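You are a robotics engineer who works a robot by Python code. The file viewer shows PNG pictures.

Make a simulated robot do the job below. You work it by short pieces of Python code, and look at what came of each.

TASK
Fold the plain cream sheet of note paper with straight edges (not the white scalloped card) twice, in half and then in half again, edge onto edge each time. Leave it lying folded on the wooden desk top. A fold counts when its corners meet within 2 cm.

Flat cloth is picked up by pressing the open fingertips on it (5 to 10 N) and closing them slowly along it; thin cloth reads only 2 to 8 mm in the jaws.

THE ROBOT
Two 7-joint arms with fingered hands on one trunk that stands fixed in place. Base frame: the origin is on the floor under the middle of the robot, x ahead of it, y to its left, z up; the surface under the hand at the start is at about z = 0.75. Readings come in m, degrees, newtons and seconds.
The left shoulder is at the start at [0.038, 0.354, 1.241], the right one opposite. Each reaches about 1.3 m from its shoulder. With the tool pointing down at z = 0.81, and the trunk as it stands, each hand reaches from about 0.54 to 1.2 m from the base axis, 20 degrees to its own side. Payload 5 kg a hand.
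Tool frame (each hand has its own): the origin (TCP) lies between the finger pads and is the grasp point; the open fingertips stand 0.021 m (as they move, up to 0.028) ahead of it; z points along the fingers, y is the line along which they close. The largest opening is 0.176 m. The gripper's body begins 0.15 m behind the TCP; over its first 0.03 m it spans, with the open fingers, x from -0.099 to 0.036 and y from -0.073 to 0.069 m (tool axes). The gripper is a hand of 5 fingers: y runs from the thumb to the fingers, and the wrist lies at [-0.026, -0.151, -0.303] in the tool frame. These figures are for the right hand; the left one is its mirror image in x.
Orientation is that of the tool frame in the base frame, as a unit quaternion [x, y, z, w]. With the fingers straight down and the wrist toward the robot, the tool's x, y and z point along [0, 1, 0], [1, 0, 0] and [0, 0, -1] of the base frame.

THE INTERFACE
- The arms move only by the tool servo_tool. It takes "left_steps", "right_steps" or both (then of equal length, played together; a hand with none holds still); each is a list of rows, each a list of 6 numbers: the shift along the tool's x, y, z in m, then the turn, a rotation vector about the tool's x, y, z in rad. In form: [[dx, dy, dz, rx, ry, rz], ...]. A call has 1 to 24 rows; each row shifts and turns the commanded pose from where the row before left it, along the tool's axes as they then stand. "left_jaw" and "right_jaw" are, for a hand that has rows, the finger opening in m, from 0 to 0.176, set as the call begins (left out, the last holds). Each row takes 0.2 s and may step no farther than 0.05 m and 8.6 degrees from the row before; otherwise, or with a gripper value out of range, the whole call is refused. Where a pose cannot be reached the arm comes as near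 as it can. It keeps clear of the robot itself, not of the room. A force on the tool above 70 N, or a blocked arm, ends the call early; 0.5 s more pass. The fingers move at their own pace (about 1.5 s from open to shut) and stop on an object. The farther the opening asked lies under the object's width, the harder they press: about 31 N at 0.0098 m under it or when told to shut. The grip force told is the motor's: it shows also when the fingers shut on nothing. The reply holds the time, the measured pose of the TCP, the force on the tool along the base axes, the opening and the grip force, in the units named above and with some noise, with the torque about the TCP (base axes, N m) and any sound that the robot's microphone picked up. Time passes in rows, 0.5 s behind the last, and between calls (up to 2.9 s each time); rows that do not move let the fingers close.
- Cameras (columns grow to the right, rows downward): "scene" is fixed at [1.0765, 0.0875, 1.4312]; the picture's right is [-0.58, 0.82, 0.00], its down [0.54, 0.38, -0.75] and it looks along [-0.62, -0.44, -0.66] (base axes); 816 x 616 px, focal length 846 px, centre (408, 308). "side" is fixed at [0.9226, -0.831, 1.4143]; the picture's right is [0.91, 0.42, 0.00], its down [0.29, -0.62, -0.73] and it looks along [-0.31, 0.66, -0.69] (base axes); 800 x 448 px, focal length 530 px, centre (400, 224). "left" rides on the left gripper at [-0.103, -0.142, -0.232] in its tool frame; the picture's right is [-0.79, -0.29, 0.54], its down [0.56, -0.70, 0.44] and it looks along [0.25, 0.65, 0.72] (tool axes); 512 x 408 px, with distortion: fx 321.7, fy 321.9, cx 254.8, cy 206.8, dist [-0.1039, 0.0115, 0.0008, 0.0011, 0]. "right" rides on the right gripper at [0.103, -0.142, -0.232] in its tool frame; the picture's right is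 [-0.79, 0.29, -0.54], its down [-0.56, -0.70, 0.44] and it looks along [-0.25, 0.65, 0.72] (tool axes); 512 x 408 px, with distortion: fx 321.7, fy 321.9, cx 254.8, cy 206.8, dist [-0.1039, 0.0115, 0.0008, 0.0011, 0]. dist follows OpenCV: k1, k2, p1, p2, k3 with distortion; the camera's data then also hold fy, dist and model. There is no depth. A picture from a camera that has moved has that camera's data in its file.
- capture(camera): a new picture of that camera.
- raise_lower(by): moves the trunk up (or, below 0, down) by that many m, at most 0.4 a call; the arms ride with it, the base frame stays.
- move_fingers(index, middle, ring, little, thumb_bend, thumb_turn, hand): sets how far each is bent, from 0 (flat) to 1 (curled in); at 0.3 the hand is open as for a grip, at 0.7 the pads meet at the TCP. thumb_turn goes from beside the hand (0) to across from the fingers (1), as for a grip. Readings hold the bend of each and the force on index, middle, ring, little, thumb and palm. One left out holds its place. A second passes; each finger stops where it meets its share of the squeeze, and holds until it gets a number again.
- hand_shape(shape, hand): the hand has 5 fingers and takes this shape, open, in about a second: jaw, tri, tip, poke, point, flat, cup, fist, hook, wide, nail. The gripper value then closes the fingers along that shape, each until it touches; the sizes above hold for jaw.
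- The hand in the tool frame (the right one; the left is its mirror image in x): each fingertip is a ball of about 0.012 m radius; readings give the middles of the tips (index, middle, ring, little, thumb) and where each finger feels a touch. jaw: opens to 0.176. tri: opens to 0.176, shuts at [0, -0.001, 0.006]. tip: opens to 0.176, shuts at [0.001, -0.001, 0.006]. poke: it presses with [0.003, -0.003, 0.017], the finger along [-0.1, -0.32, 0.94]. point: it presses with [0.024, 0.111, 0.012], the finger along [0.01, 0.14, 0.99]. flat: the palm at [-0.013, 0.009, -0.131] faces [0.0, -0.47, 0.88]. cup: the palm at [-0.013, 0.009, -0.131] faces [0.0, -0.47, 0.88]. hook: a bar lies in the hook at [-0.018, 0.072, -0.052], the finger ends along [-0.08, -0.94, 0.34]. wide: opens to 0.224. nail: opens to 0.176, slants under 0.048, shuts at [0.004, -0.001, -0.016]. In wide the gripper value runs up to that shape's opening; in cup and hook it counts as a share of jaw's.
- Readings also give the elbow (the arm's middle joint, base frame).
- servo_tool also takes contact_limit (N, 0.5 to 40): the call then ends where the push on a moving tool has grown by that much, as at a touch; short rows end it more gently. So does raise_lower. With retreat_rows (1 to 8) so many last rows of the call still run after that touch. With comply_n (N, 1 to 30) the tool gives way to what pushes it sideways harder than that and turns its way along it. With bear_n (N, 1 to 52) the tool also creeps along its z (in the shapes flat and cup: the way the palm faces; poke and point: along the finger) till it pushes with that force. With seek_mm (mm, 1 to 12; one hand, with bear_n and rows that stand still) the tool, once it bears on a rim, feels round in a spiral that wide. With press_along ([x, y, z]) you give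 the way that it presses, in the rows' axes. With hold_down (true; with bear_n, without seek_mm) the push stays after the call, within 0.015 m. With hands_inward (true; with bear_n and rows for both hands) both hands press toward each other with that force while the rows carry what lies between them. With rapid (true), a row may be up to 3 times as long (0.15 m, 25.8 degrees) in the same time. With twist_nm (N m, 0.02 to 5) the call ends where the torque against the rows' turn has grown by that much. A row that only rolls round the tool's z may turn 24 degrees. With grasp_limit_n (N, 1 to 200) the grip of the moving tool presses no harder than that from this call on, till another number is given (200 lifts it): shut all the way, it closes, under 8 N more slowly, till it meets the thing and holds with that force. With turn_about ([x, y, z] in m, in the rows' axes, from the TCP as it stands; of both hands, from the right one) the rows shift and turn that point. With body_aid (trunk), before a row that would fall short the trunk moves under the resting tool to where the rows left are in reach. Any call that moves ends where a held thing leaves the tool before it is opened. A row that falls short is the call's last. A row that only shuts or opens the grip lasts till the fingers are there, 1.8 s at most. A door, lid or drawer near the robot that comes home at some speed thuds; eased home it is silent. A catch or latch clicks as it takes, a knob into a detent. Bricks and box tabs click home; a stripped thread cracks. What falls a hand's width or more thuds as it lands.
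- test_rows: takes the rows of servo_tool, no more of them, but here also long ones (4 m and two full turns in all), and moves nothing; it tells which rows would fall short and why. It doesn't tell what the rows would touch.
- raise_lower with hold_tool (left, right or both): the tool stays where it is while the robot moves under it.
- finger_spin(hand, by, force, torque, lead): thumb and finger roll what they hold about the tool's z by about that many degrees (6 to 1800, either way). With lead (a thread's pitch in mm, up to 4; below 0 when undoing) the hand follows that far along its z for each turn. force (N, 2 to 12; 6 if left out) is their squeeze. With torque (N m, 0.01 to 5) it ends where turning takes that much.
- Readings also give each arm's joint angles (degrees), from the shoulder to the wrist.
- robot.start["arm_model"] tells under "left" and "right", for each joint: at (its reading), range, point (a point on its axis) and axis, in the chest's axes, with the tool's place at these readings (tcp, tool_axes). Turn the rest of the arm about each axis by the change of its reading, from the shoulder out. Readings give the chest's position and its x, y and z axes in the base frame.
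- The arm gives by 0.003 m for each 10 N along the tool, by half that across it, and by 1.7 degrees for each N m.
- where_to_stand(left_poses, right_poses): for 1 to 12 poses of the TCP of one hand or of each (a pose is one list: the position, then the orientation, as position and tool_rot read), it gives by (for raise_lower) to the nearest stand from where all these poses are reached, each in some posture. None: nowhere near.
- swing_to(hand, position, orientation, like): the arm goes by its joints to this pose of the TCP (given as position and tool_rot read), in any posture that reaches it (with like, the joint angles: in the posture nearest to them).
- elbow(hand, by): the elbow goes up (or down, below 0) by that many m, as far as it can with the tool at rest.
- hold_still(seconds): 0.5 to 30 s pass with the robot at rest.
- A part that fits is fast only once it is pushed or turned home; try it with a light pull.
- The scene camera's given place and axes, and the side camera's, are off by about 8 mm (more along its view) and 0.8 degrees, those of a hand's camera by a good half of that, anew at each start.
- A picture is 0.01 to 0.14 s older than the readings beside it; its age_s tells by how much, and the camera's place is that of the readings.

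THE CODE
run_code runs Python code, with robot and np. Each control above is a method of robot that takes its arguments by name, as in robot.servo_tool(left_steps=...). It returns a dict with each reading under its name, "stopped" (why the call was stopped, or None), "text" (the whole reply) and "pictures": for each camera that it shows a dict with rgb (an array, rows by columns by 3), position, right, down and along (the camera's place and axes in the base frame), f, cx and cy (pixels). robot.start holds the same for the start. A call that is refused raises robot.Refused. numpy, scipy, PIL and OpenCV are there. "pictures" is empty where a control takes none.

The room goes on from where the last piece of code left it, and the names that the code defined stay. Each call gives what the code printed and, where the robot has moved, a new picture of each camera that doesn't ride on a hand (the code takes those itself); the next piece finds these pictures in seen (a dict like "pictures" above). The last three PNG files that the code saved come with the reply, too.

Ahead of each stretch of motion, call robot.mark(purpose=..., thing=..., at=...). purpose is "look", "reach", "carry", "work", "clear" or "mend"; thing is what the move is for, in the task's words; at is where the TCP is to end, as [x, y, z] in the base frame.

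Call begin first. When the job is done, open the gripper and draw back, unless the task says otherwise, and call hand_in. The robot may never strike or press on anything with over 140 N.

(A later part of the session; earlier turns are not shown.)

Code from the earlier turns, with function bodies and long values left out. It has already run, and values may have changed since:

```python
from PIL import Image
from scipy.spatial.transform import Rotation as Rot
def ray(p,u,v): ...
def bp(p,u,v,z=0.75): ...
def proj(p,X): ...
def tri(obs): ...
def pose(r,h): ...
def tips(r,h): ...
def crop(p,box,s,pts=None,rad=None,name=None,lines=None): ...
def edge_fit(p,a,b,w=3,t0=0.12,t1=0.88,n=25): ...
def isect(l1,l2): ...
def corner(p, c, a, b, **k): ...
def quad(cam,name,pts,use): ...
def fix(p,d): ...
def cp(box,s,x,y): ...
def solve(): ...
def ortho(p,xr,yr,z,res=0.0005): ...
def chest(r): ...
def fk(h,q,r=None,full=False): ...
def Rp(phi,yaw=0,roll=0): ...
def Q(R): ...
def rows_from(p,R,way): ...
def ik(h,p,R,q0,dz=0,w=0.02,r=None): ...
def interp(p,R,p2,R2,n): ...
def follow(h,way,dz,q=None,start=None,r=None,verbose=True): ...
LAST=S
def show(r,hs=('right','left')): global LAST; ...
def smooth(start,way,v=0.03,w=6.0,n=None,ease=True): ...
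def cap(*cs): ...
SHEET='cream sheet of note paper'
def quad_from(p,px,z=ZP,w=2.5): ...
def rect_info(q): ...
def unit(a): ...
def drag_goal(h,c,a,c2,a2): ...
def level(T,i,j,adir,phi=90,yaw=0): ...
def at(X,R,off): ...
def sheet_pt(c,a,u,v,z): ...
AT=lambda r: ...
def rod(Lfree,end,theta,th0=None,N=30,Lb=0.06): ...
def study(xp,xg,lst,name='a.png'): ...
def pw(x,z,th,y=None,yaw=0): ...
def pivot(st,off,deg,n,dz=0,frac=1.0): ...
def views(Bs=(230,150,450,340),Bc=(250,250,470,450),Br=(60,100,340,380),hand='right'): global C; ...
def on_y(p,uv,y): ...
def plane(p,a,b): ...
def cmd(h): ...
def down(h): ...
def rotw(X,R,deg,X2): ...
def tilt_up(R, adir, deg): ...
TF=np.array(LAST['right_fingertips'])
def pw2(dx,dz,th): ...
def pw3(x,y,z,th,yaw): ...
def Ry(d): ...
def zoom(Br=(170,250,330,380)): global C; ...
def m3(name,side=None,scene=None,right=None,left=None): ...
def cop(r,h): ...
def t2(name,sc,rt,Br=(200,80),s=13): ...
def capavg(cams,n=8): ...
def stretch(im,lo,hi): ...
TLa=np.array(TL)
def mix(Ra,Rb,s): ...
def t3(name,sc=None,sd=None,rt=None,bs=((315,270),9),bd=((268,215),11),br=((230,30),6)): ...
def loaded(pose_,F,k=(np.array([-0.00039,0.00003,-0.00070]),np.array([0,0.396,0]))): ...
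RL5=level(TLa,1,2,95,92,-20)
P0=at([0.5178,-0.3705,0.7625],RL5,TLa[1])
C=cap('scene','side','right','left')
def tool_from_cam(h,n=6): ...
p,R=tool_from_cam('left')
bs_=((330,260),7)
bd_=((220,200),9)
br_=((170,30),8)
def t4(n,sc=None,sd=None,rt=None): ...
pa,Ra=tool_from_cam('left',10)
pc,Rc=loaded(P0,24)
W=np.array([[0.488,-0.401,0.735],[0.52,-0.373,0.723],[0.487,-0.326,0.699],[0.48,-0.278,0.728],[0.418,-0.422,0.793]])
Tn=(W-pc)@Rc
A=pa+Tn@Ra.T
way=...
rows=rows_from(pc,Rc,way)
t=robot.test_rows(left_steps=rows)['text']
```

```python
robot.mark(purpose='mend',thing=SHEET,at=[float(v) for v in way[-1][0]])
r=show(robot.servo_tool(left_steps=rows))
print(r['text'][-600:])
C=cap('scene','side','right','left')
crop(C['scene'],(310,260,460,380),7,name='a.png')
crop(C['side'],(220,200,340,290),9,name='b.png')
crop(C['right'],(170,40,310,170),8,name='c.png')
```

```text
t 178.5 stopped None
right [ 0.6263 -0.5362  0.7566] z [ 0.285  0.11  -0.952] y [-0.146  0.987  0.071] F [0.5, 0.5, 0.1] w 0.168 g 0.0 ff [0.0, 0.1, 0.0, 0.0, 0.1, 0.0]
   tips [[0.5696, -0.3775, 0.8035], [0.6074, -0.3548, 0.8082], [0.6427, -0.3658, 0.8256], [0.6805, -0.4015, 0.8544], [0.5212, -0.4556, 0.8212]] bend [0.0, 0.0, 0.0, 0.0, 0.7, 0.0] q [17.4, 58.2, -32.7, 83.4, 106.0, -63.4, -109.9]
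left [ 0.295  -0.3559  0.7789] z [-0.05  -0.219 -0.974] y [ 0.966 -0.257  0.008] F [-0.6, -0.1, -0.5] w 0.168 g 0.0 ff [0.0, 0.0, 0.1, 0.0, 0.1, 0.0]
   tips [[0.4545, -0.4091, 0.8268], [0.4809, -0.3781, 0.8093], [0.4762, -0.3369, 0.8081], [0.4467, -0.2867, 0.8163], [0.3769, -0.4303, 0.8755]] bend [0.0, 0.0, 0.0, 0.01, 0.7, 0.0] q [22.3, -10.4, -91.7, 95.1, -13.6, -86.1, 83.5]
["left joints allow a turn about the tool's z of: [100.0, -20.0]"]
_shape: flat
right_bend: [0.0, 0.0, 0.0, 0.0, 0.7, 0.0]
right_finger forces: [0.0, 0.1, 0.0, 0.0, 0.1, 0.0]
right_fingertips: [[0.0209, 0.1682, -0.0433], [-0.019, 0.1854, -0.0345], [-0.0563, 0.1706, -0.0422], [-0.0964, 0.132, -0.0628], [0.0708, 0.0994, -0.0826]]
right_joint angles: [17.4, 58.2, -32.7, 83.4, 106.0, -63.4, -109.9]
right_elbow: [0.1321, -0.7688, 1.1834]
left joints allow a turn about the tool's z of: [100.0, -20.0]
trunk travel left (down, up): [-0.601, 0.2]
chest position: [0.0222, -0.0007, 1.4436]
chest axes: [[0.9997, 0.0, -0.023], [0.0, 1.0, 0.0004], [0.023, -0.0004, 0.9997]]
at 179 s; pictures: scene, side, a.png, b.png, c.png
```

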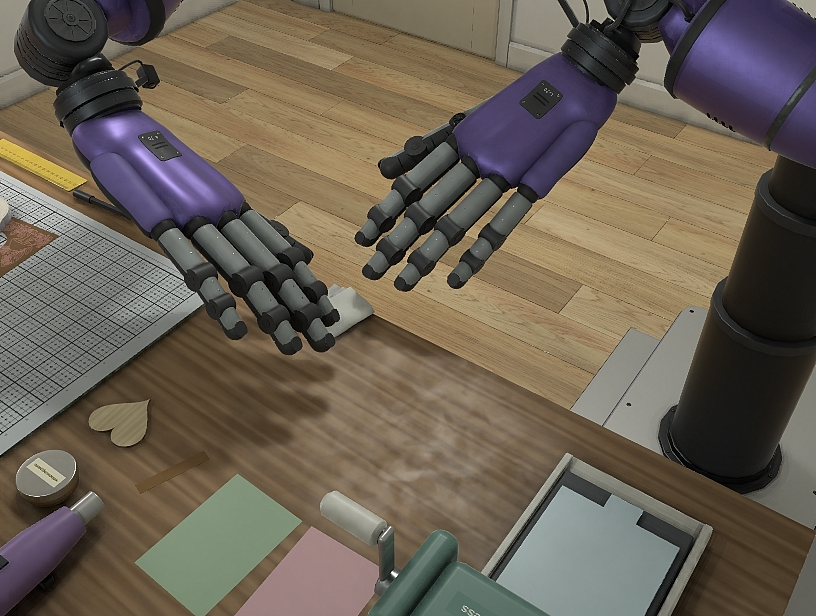

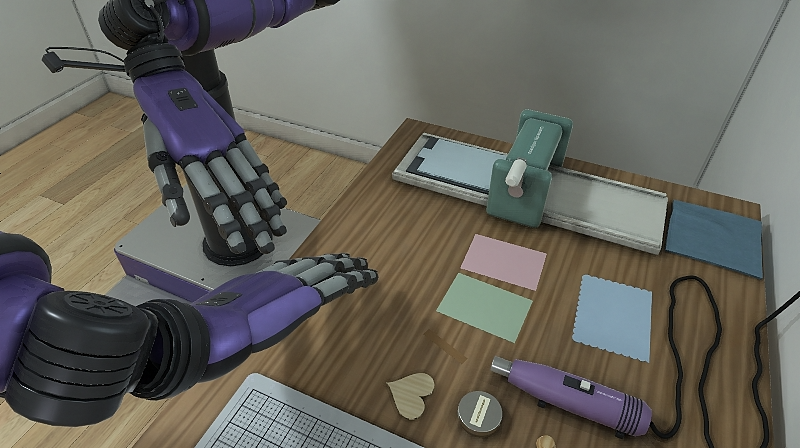

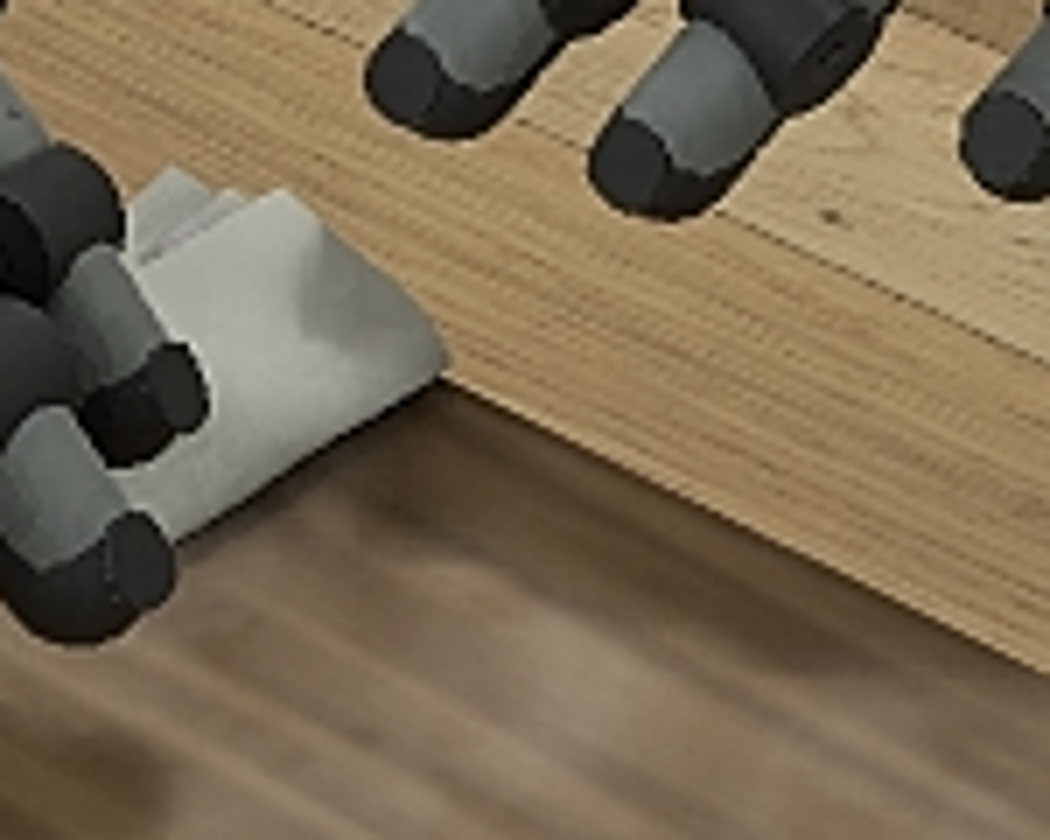

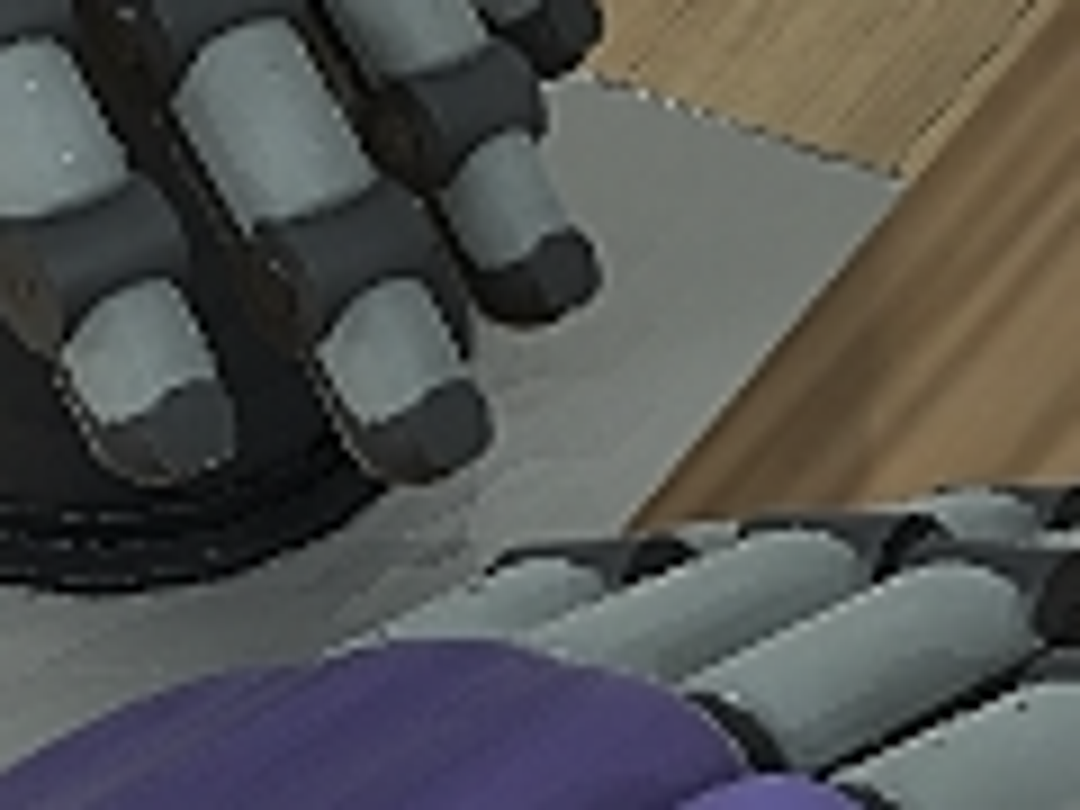

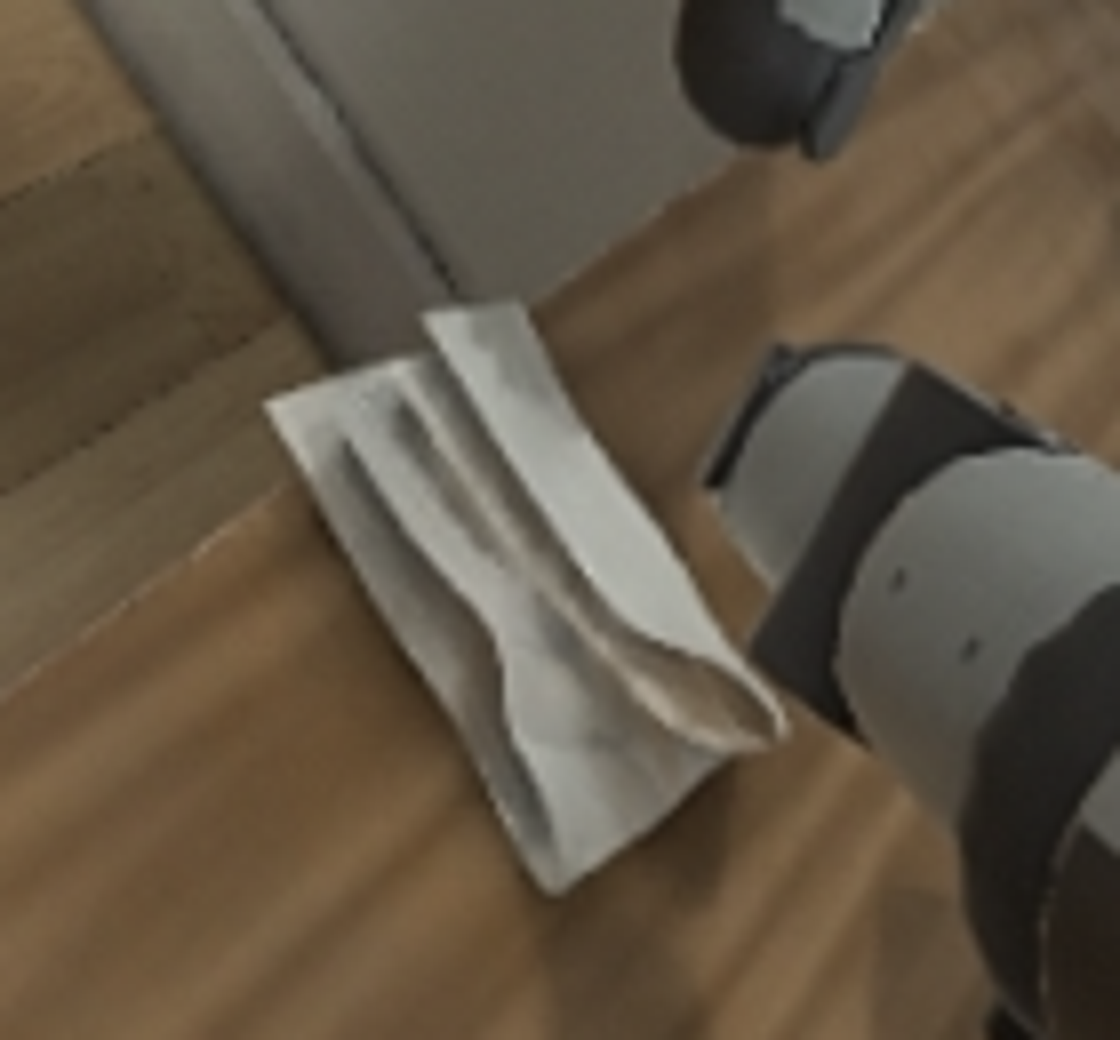

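```python
C=capavg(('scene','side','right','left'),4)
bs_=((310,260),7);br_=((170,40),8)
def t4(n,sc=None,sd=None,rt=None): return t3(n,sc,sd,rt,bs_,bd_,br_)
k_top=t4('top corner',(285,187),None,(421,315))
k_low=t4('lowest corner',(172,166),None,(262,405))
t4('mid corner',(230,189),None,(395,372))
n_open=t4('fold2 open end',(452,365),None,(521,300))
print('lower crease1 end',bp(C['right'],*cp(*br_,555,896),0.751))
e=bp(C['right'],*cp(*br_,555,896),0.751);print(np.linalg.norm(e-k_low),np.linalg.norm(k_top-n_open),np.linalg.norm(k_low-n_open),np.linalg.norm(k_top-k_low))
for z in (0.765,0.77,0.775,0.78,0.785):
    X=bp(C['right'],*cp(*br_,788,742),z);print('upper crease1 end',X.round(4),np.linalg.norm(X-k_top).round(4))
for uv in [(440,378),(300,465),(180,542)]: print('fold2 line',bp(C['scene'],*cp(*bs_,*uv),0.752).round(4))
im=crop(C['right'],(195,68,280,160),11);Image.fromarray(stretch(im,30,220)).save('a.png')
im=crop(C['scene'],(315,275,385,350),13);Image.fromarray(stretch(im,30,220)).save('b.png')
crop(C['left'],(100,60,300,220),5,name='c.png')
```

```text
top corner [ 0.4823 -0.4149  0.7672] [0.0001 0.0001]
lowest corner [ 0.4807 -0.4417  0.758 ] [0.0005 0.0005]
mid corner [ 0.4861 -0.4241  0.7649] [0.0002 0.0002]
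fold2 open end [ 0.4896 -0.3713  0.7558] [0.0023 0.0023]
lower crease1 end [ 0.548  -0.4396  0.751 ]
0.06765194700269578 0.04561194815436639 0.07102480401994943 0.028439216888019616
upper crease1 end [ 0.5553 -0.3917  0.765 ] 0.0766
upper crease1 end [ 0.5532 -0.4013  0.77  ] 0.0722
upper crease1 end [ 0.5512 -0.4109  0.775 ] 0.0694
upper crease1 end [ 0.5491 -0.4205  0.78  ] 0.0682
upper crease1 end [ 0.547  -0.4302  0.785 ] 0.0688
fold2 line [ 0.4931 -0.3734  0.752 ]
fold2 line [ 0.5244 -0.3794  0.752 ]
fold2 line [ 0.5509 -0.3841  0.752 ]
at 179 s; pictures: a.png, b.png, c.png
```

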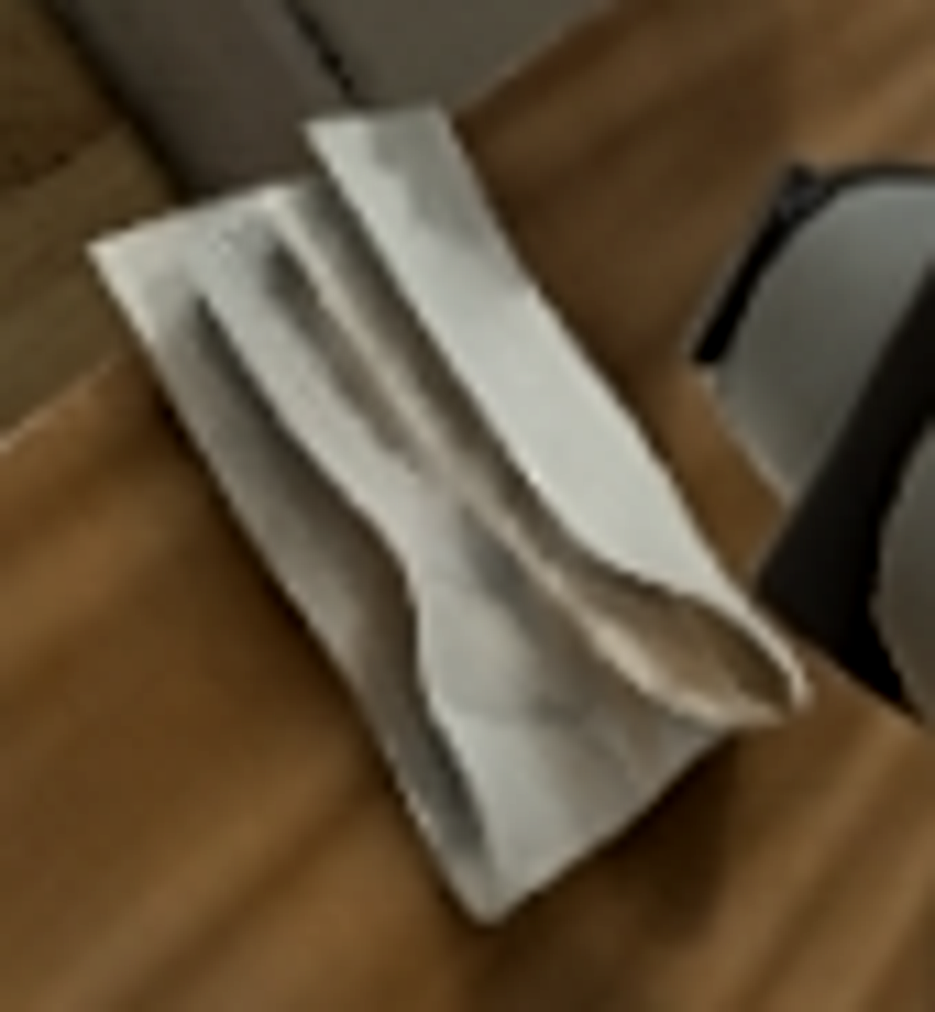

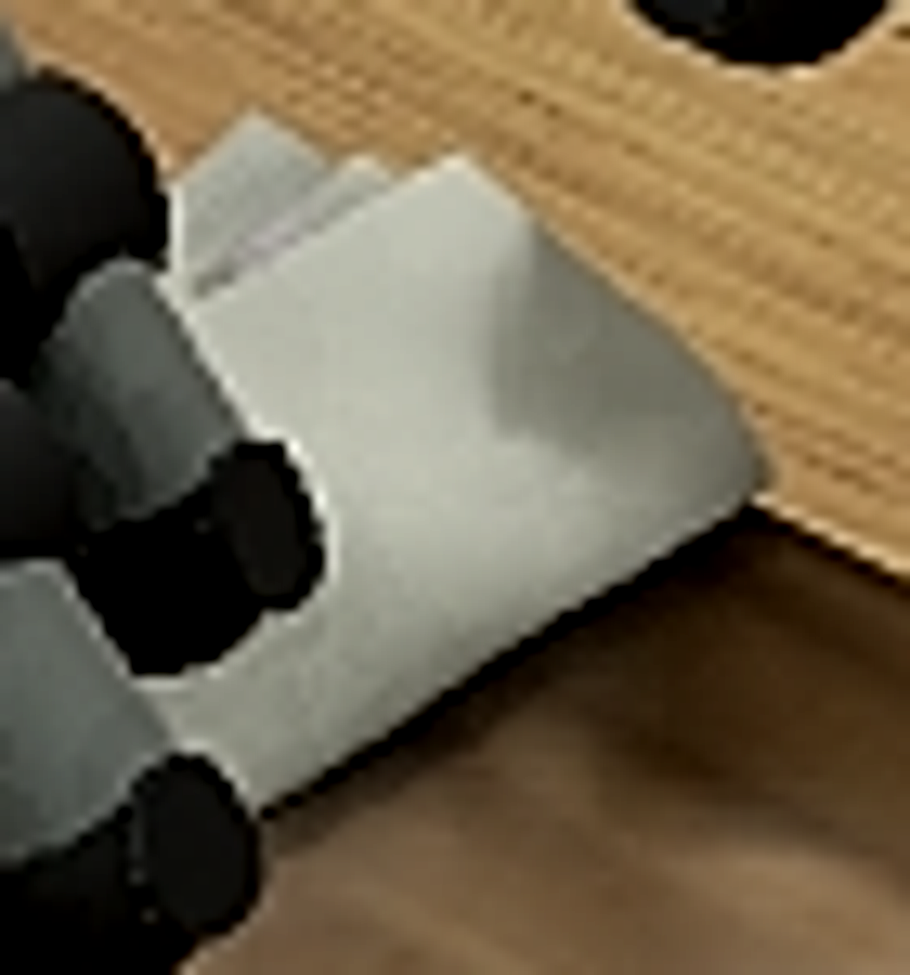

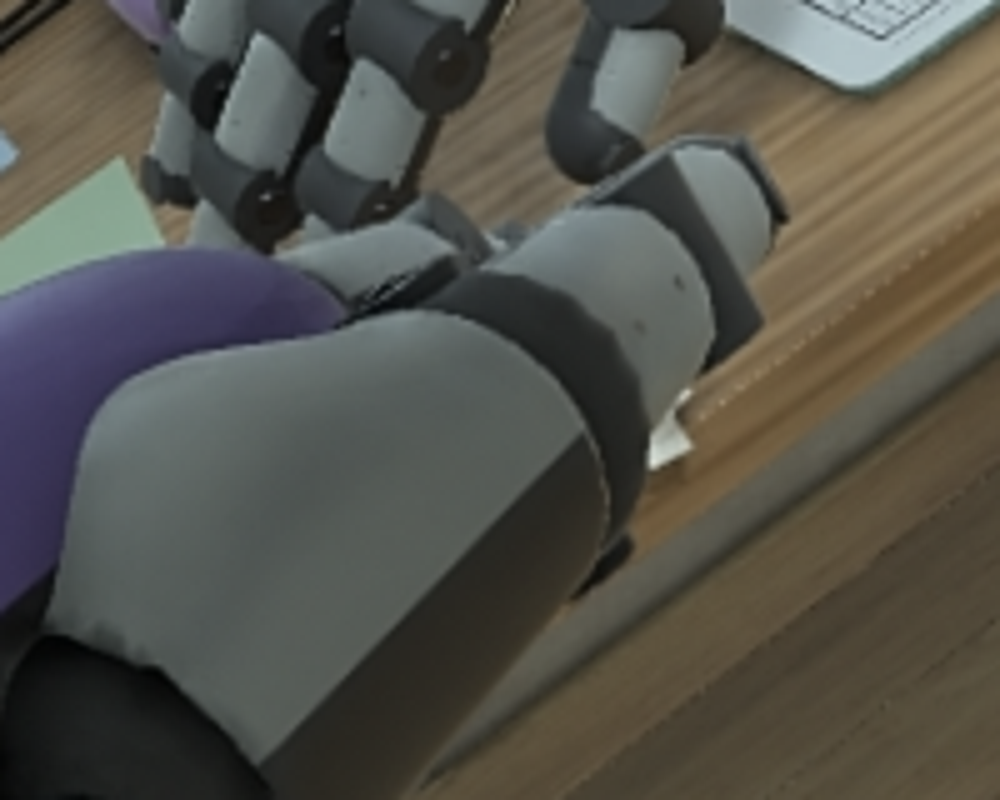

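```python
TFa=np.array([[0.0209,0.1682,-0.0433],[-0.019,0.1854,-0.0345],[-0.0563,0.1706,-0.0422],[-0.0964,0.132,-0.0628],[0.0708,0.0994,-0.0826]])
RR2=level(TFa,0,1,0,92,65);RL0=level(TLa,0,1,0,92,-65)
pr,Rr=cmd('right');pl,Rl=cmd('left')
wr=smooth((pr,Rr),[at([0.535,-0.420,0.812],mix(Rr,RR2,0.5),TFa[0]),at([0.502,-0.447,0.797],RR2,TFa[0])],n=11)
wl=smooth((pl,Rl),[at([0.49,-0.33,0.825],mix(Rl,RL0,0.5),TLa[0]),at([0.545,-0.262,0.805],RL0,TLa[0])],n=11)
rr=rows_from(pr,Rr,wr);rl=rows_from(pl,Rl,wl)
for q in (rr,rl): print(np.linalg.norm(np.array(q)[:,:3],axis=1).max().round(3),np.degrees(np.linalg.norm(np.array(q)[:,3:],axis=1)).max().round(1))
print([ (p+TFa[:2]@R.T)[:,2].min().round(3) for p,R in wr]);print([ (p+TLa[:4]@R.T)[:,2].min().round(3) for p,R in wl])
t=robot.test_rows(right_steps=rr,left_steps=rl)['text'];print(t[:600])
if t.startswith('every'):
    robot.mark(purpose='mend',thing=SHEET,at=[float(v) for v in wr[-1][0]])
    r=show(robot.servo_tool(right_steps=rr,left_steps=rl))
    C=capavg(('scene','side','right','left'),4)
    crop(C['scene'],(300,270,390,360),11,name='a.png')
    for h,nm in (('right','b.png'),('left','c.png')):
        uv=proj(C[h],np.array([0.518,-0.41,0.76]))[0];B=(int(uv[0])-55,int(uv[1])-55);print(h,B)
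        crop(C[h],(*B,B[0]+110,B[1]+110),9,name=nm)
```

```text
right cmd-meas [ 0.0009 -0.0001  0.0008] [-0.18  0.05  0.09] fit 0.0008
left cmd-meas [0.0003 0.0007 0.0003] [-0.02 -0.16 -0.19] fit 0.0005
0.02 3.5
0.036 6.3
[np.float64(0.806), np.float64(0.808), np.float64(0.81), np.float64(0.811), np.float64(0.812), np.float64(0.812), np.float64(0.811), np.float64(0.808), np.float64(0.804), np.float64(0.8), np.float64(0.797)]
[np.float64(0.812), np.float64(0.814), np.float64(0.815), np.float64(0.817), np.float64(0.817), np.float64(0.817), np.float64(0.815), np.float64(0.813), np.float64(0.81), np.float64(0.807), np.float64(0.805)]
every row is in reach
left fingertips at the last pose, as now bent (base frame): [[0.544, -0.262, 0.805], [0.589, -0.262, 0.805], [0.615, -0.234, 0.819], [0.63, -0.181, 0.841], [0.464, -0.219, 0.83]]
right fingertips at the last pose, as now bent (base frame): [[0.502, -0.447, 0.796], [0.547, -0.447, 0.796], [0.573, -0.475, 0.811], [0.589, -0.525, 0.837], [0.422, -0.49, 0.822]]
t 182.0 stopped None
right [ 0.4636 -0.6115  0.7498] z [ 0.197 -0.032 -0.98 ] y [0.387 0.921 0.048] F [-0.2, -0.5, -0.3] w 0.168 g 0.0 ff [0.1, 0.0, 0.0, 0.0, 0.0, 0.0]
   tips [[0.5014, -0.4471, 0.7962], [0.5457, -0.4471, 0.7961], [0.5721, -0.475, 0.8102], [0.5892, -0.5254, 0.8363], [0.4221, -0.4898, 0.8218]] bend [0.0, 0.0, 0.0, 0.0, 0.7, 0.0] q [-23.2, 82.5, -20.4, 104.0, 126.8, -23.5, -98.7]
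left [ 0.5061 -0.0994  0.7589] z [ 0.194  0.026 -0.981] y [ 0.39  -0.919  0.053] F [-0.5, 0.4, -0.9] w 0.168 g 0.1 ff [0.0, 0.0, 0.0, 0.0, 0.1, 0.0]
   tips [[0.545, -0.2632, 0.8061], [0.5892, -0.2633, 0.8058], [0.6159, -0.2347, 0.8196], [0.6306, -0.1822, 0.8417], [0.465, -0.2205, 0.8312]] bend [0.0, 0.0, 0.0, 0.01, 0.7, 0.0] q [53.8, 20.5, -99.7, 108.7, 16.5, -52.8, 37.0]
["left joints allow a turn about the tool's z of: [40.0, -120.0]", "right joints allow a turn about the tool's z of: [90.0, -160.0]"]
right (233, 68)
left (201, 0)
at 182 s; pictures: scene, side, a.png, b.png, c.png
```

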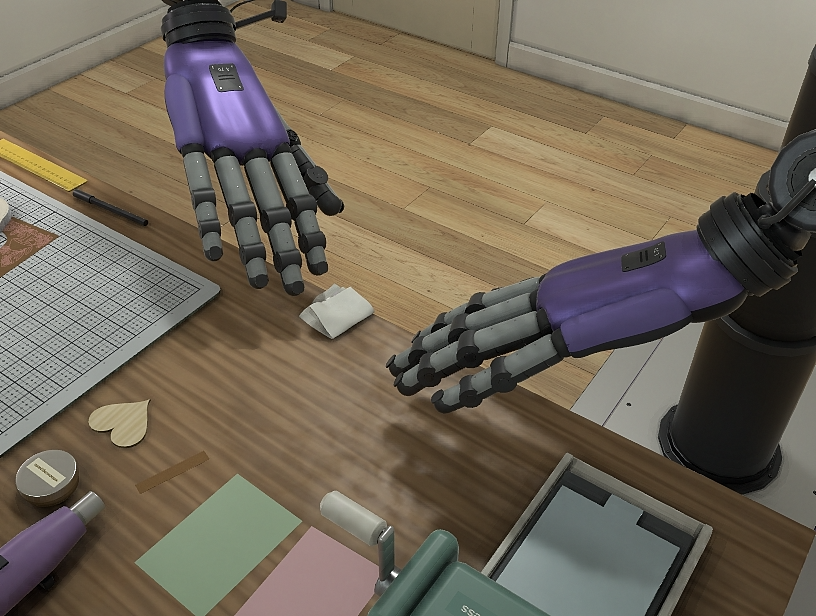

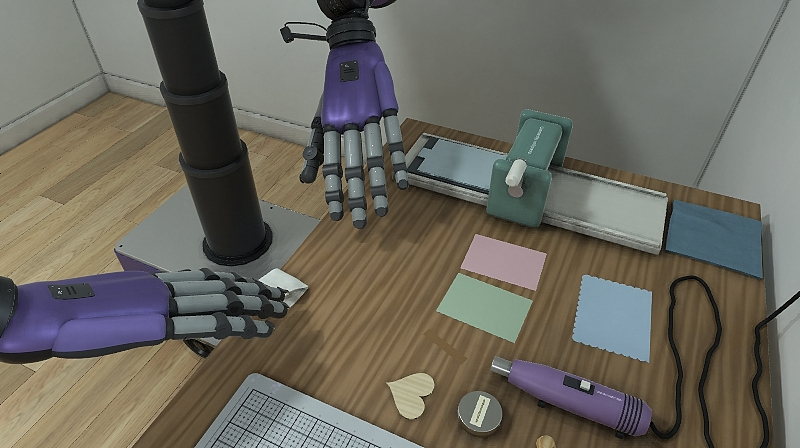

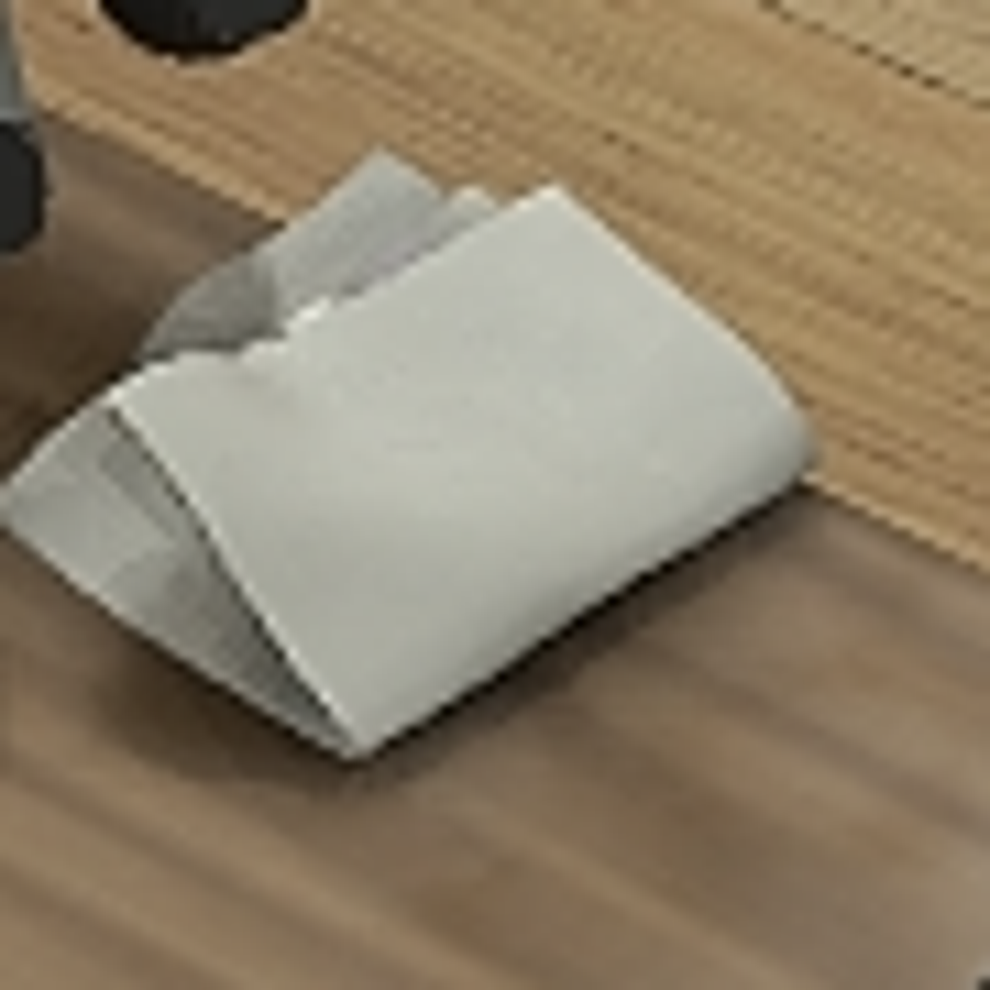

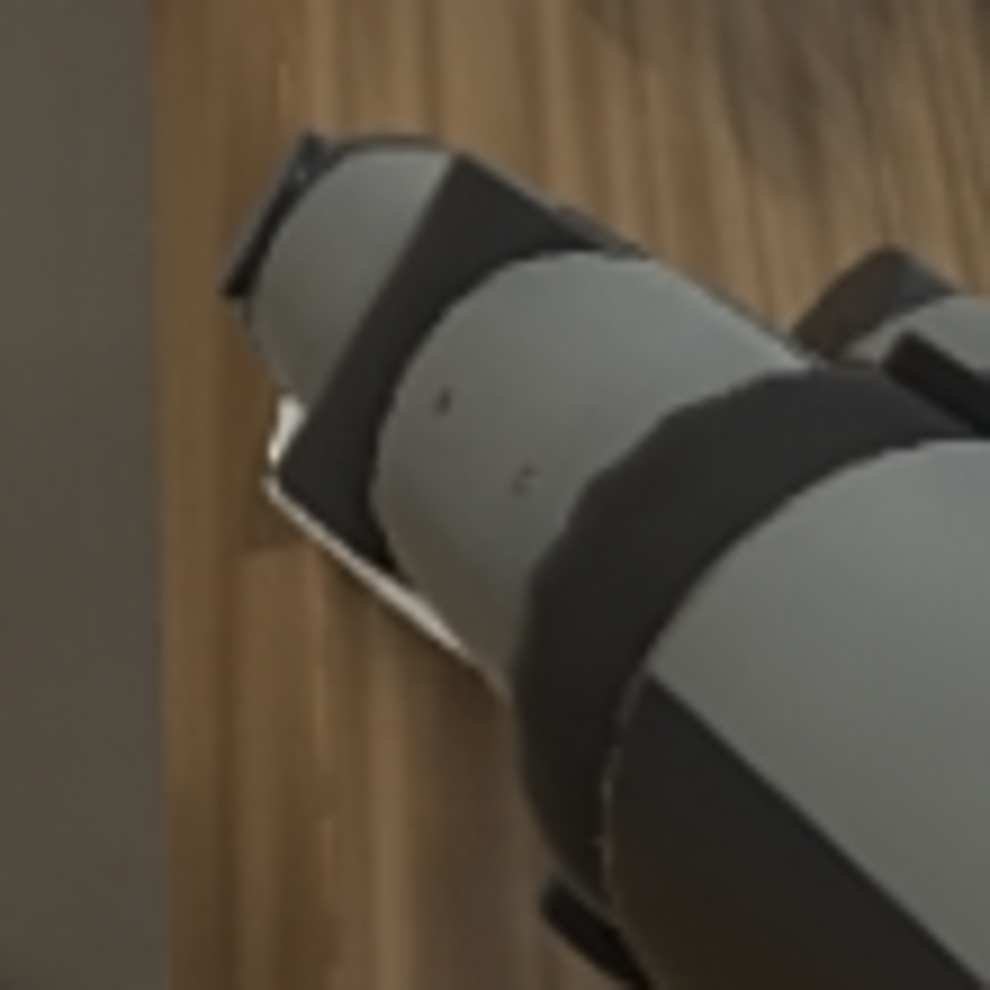

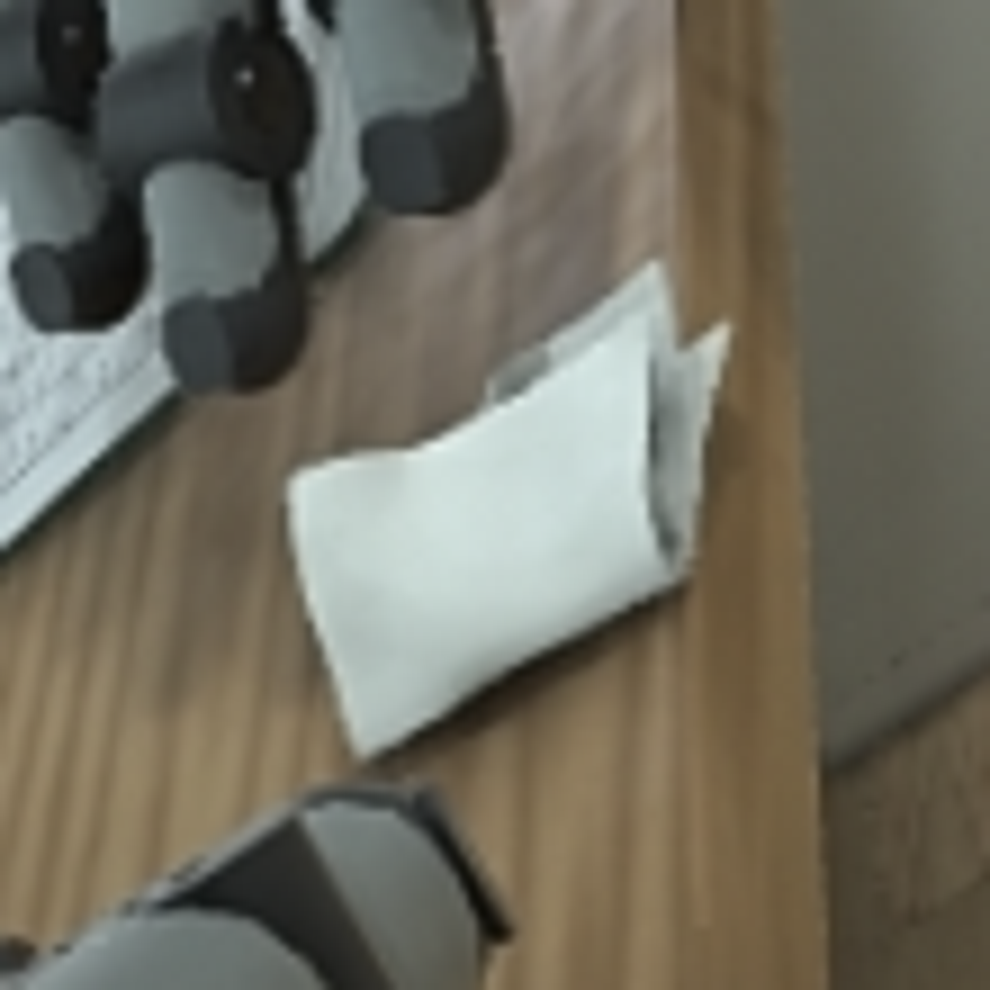

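```python
def tq(name,**k):
    o=[(C[c],*cp(*BX[c],*uv)) for c,uv in k.items()]
    X,e=tri(o);print(name,X.round(4),np.round(e,4));return X
BX={'scene':((300,270),11),'left':((201,0),9),'right':((233,68),9),'side':((250,255),14)}
nX=tq('cross',scene=(357,762),left=(365,763))
fX=tq('flap crease1 end',scene=(106,398),left=(289,478))
kt=tq('top corner',scene=(555,182),left=(649,311))
k2=tq('c2',scene=(381,149),left=(657,259))
k1=tq('c1?',scene=(470,184),left=(732,321))
tq('c1 alt',scene=(381,149),left=(732,321))
tq('c3 alt',scene=(470,184),left=(657,259))
nO=tq('nose open',scene=(818,458),left=(688,585))
lX=bp(C['scene'],*cp((300,270),11,-8,508),0.752);print('lower crease1 end',lX)
crop(C['side'],(250,255,320,320),14,name='a.png')
im=crop(C['left'],(250,22,290,72),20);Image.fromarray(stretch(im,90,240)).save('b.png')
im=crop(C['scene'],(294,278,360,330),16);Image.fromarray(stretch(im,70,215)).save('c.png')
```

```text
cross [ 0.5552 -0.3855  0.7516] [0. 0.]
flap crease1 end [ 0.5477 -0.4242  0.7786] [0.0006 0.0006]
top corner [ 0.4817 -0.4159  0.7661] [0.0002 0.0002]
c2 [ 0.4843 -0.4389  0.7611] [0.0004 0.0004]
c1? [ 0.4778 -0.4311  0.7518] [0.0032 0.0032]
c1 alt [ 0.4802 -0.4414  0.7497] [0.0062 0.0062]
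c3 alt [ 0.4819 -0.4286  0.7631] [0.0024 0.0024]
nose open [ 0.4885 -0.3741  0.7504] [0.0014 0.0014]
lower crease1 end [ 0.5477 -0.4427  0.752 ]
at 182 s; pictures: a.png, b.png, c.png
```

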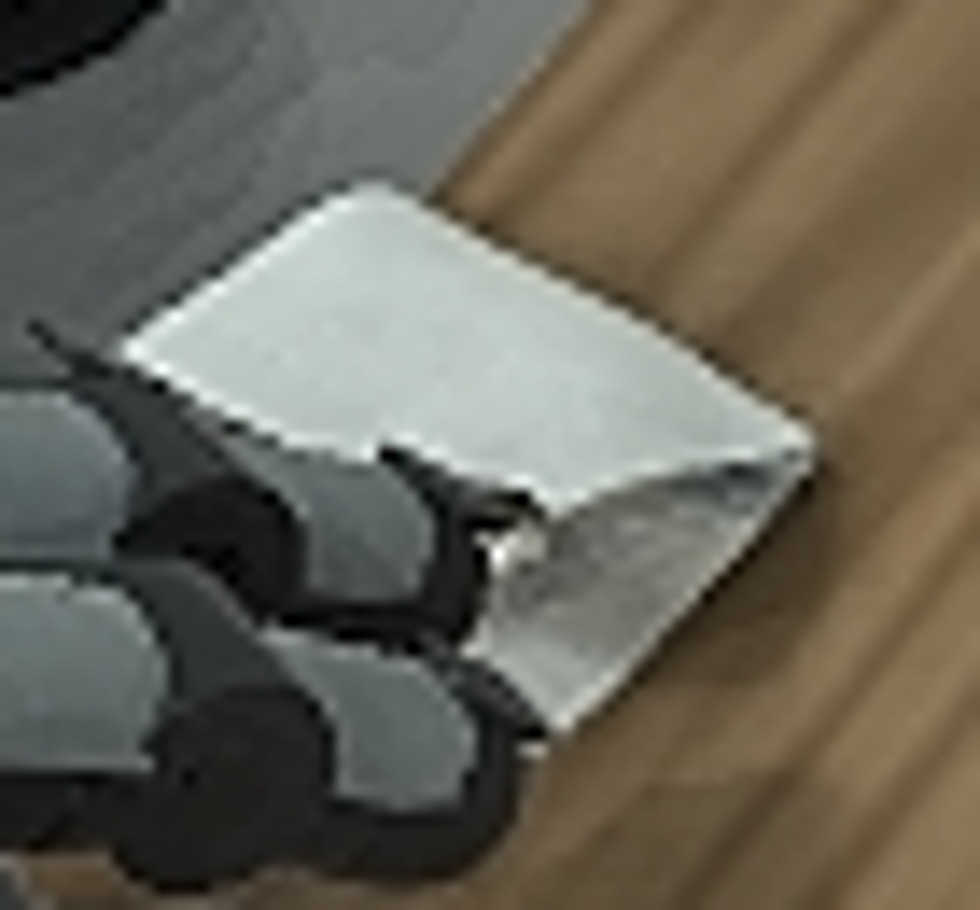

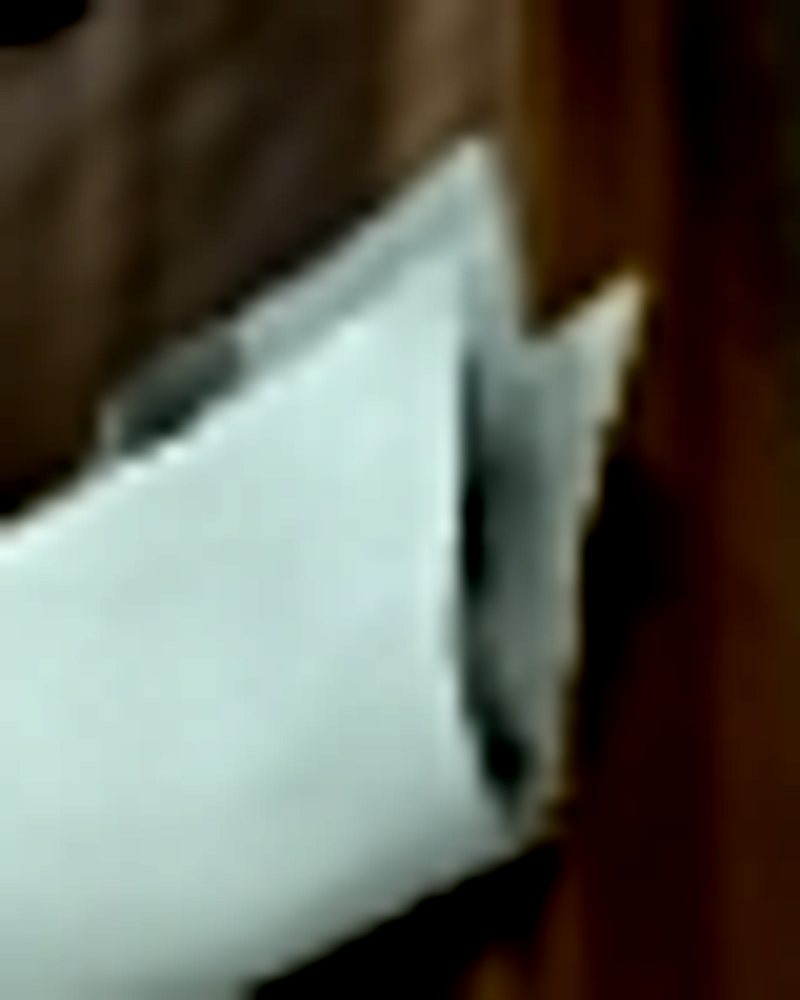

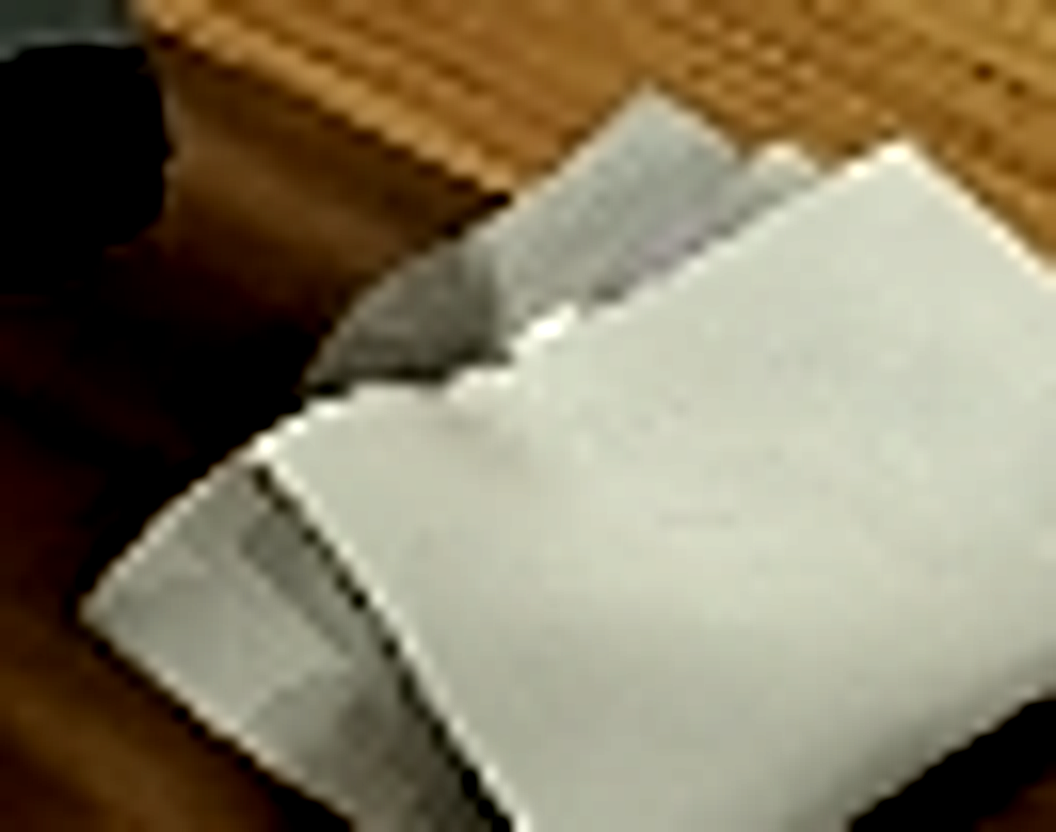

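```python
RR3=level(TFa,0,1,-8,92,57)
pr,Rr=cmd('right')
M=TFa[1]
wp=[at([0.545,-0.425,0.801],mix(Rr,RR3,0.7),M),at([0.5435,-0.4145,0.789],RR3,M),at([0.543,-0.419,0.773],RR3,M),at([0.543,-0.4215,0.7625],RR3,M)]
way=smooth((pr,Rr),wp,n=9)
p1=way[-1][0]
way+=[(p1+[0,0,-0.003],RR3),(p1+[0,0,-0.006],RR3)]
print((way[8][0]+TFa@RR3.T).round(4))
rows=rows_from(pr,Rr,way);print(np.linalg.norm(np.array(rows)[:,:3],axis=1).max().round(3),np.degrees(np.linalg.norm(np.array(rows)[:,3:],axis=1)).max().round(1))
t=robot.test_rows(right_steps=rows)['text'];print(t[:300])
if t.startswith('every'):
    robot.mark(purpose='mend',thing=SHEET,at=[float(v) for v in p1])
    r=show(robot.servo_tool(right_steps=rows))
    print(cop(LAST,'right'))
    C=capavg(('scene','side','left'),2)
    crop(C['scene'],(290,270,390,360),10,name='a.png')
    crop(C['left'],(201,0,311,110),9,name='c.png')
```

```text
right cmd-meas [ 0.0007 -0.0004  0.0011] [-0.46 -0.26 -0.05] fit 0.0007
[[ 0.4991 -0.4153  0.7625]
 [ 0.543  -0.4215  0.7625]
 [ 0.5652 -0.4528  0.7766]
 [ 0.575  -0.5052  0.8027]
 [ 0.4145 -0.4465  0.7879]]
0.013 1.7
every row is in reach
right fingertips at the last pose, as now bent (base frame): [[0.499, -0.415, 0.757], [0.543, -0.42, 0.757], [0.566, -0.452, 0.771], [0.574, -0.505, 0.797], [0.414, -0.446, 0.783]]
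t 184.7 stopped None
right [ 0.4413 -0.5694  0.712 ] z [ 0.196 -0.04  -0.98 ] y [0.511 0.857 0.067] F [-0.6, 0.2, 3.9] w 0.0001 g 0.0 ff [0.0, 0.0, 0.0, 0.0, 0.0, 0.1]
   tips [[0.5009, -0.4119, 0.7625], [0.5463, -0.4174, 0.7629], [0.5673, -0.4504, 0.7753], [0.5771, -0.5032, 0.8005], [0.4166, -0.4445, 0.7863]] bend [0.0, 0.0, 0.0, 0.0, 0.7, 0.0] q [-21.7, 79.5, -27.4, 107.9, 115.8, -11.8, -85.1]
left [ 0.5071 -0.099   0.7597] z [ 0.195  0.028 -0.98 ] y [ 0.389 -0.92   0.051] F [0.3, -0.7, 0.5] w 0.168 g 0.1 ff [0.0, 0.0, 0.0, 0.1, 0.0, 0.0]
   tips [[0.5456, -0.263, 0.8066], [0.5899, -0.2632, 0.8063], [0.6166, -0.2346, 0.8202], [0.6313, -0.1822, 0.8425], [0.4657, -0.2202, 0.8316]] bend [0.0, 0.0, 0.0, 0.01, 0.7, 0.0] q [53.9, 20.5, -99.6, 108.7, 16.7, -52.9, 37.0]
["right joints allow a turn about the tool's z of: [10.0, -220.0]"]
[ 0.53   -0.4186]
at 185 s; pictures: scene, side, a.png, c.png
```

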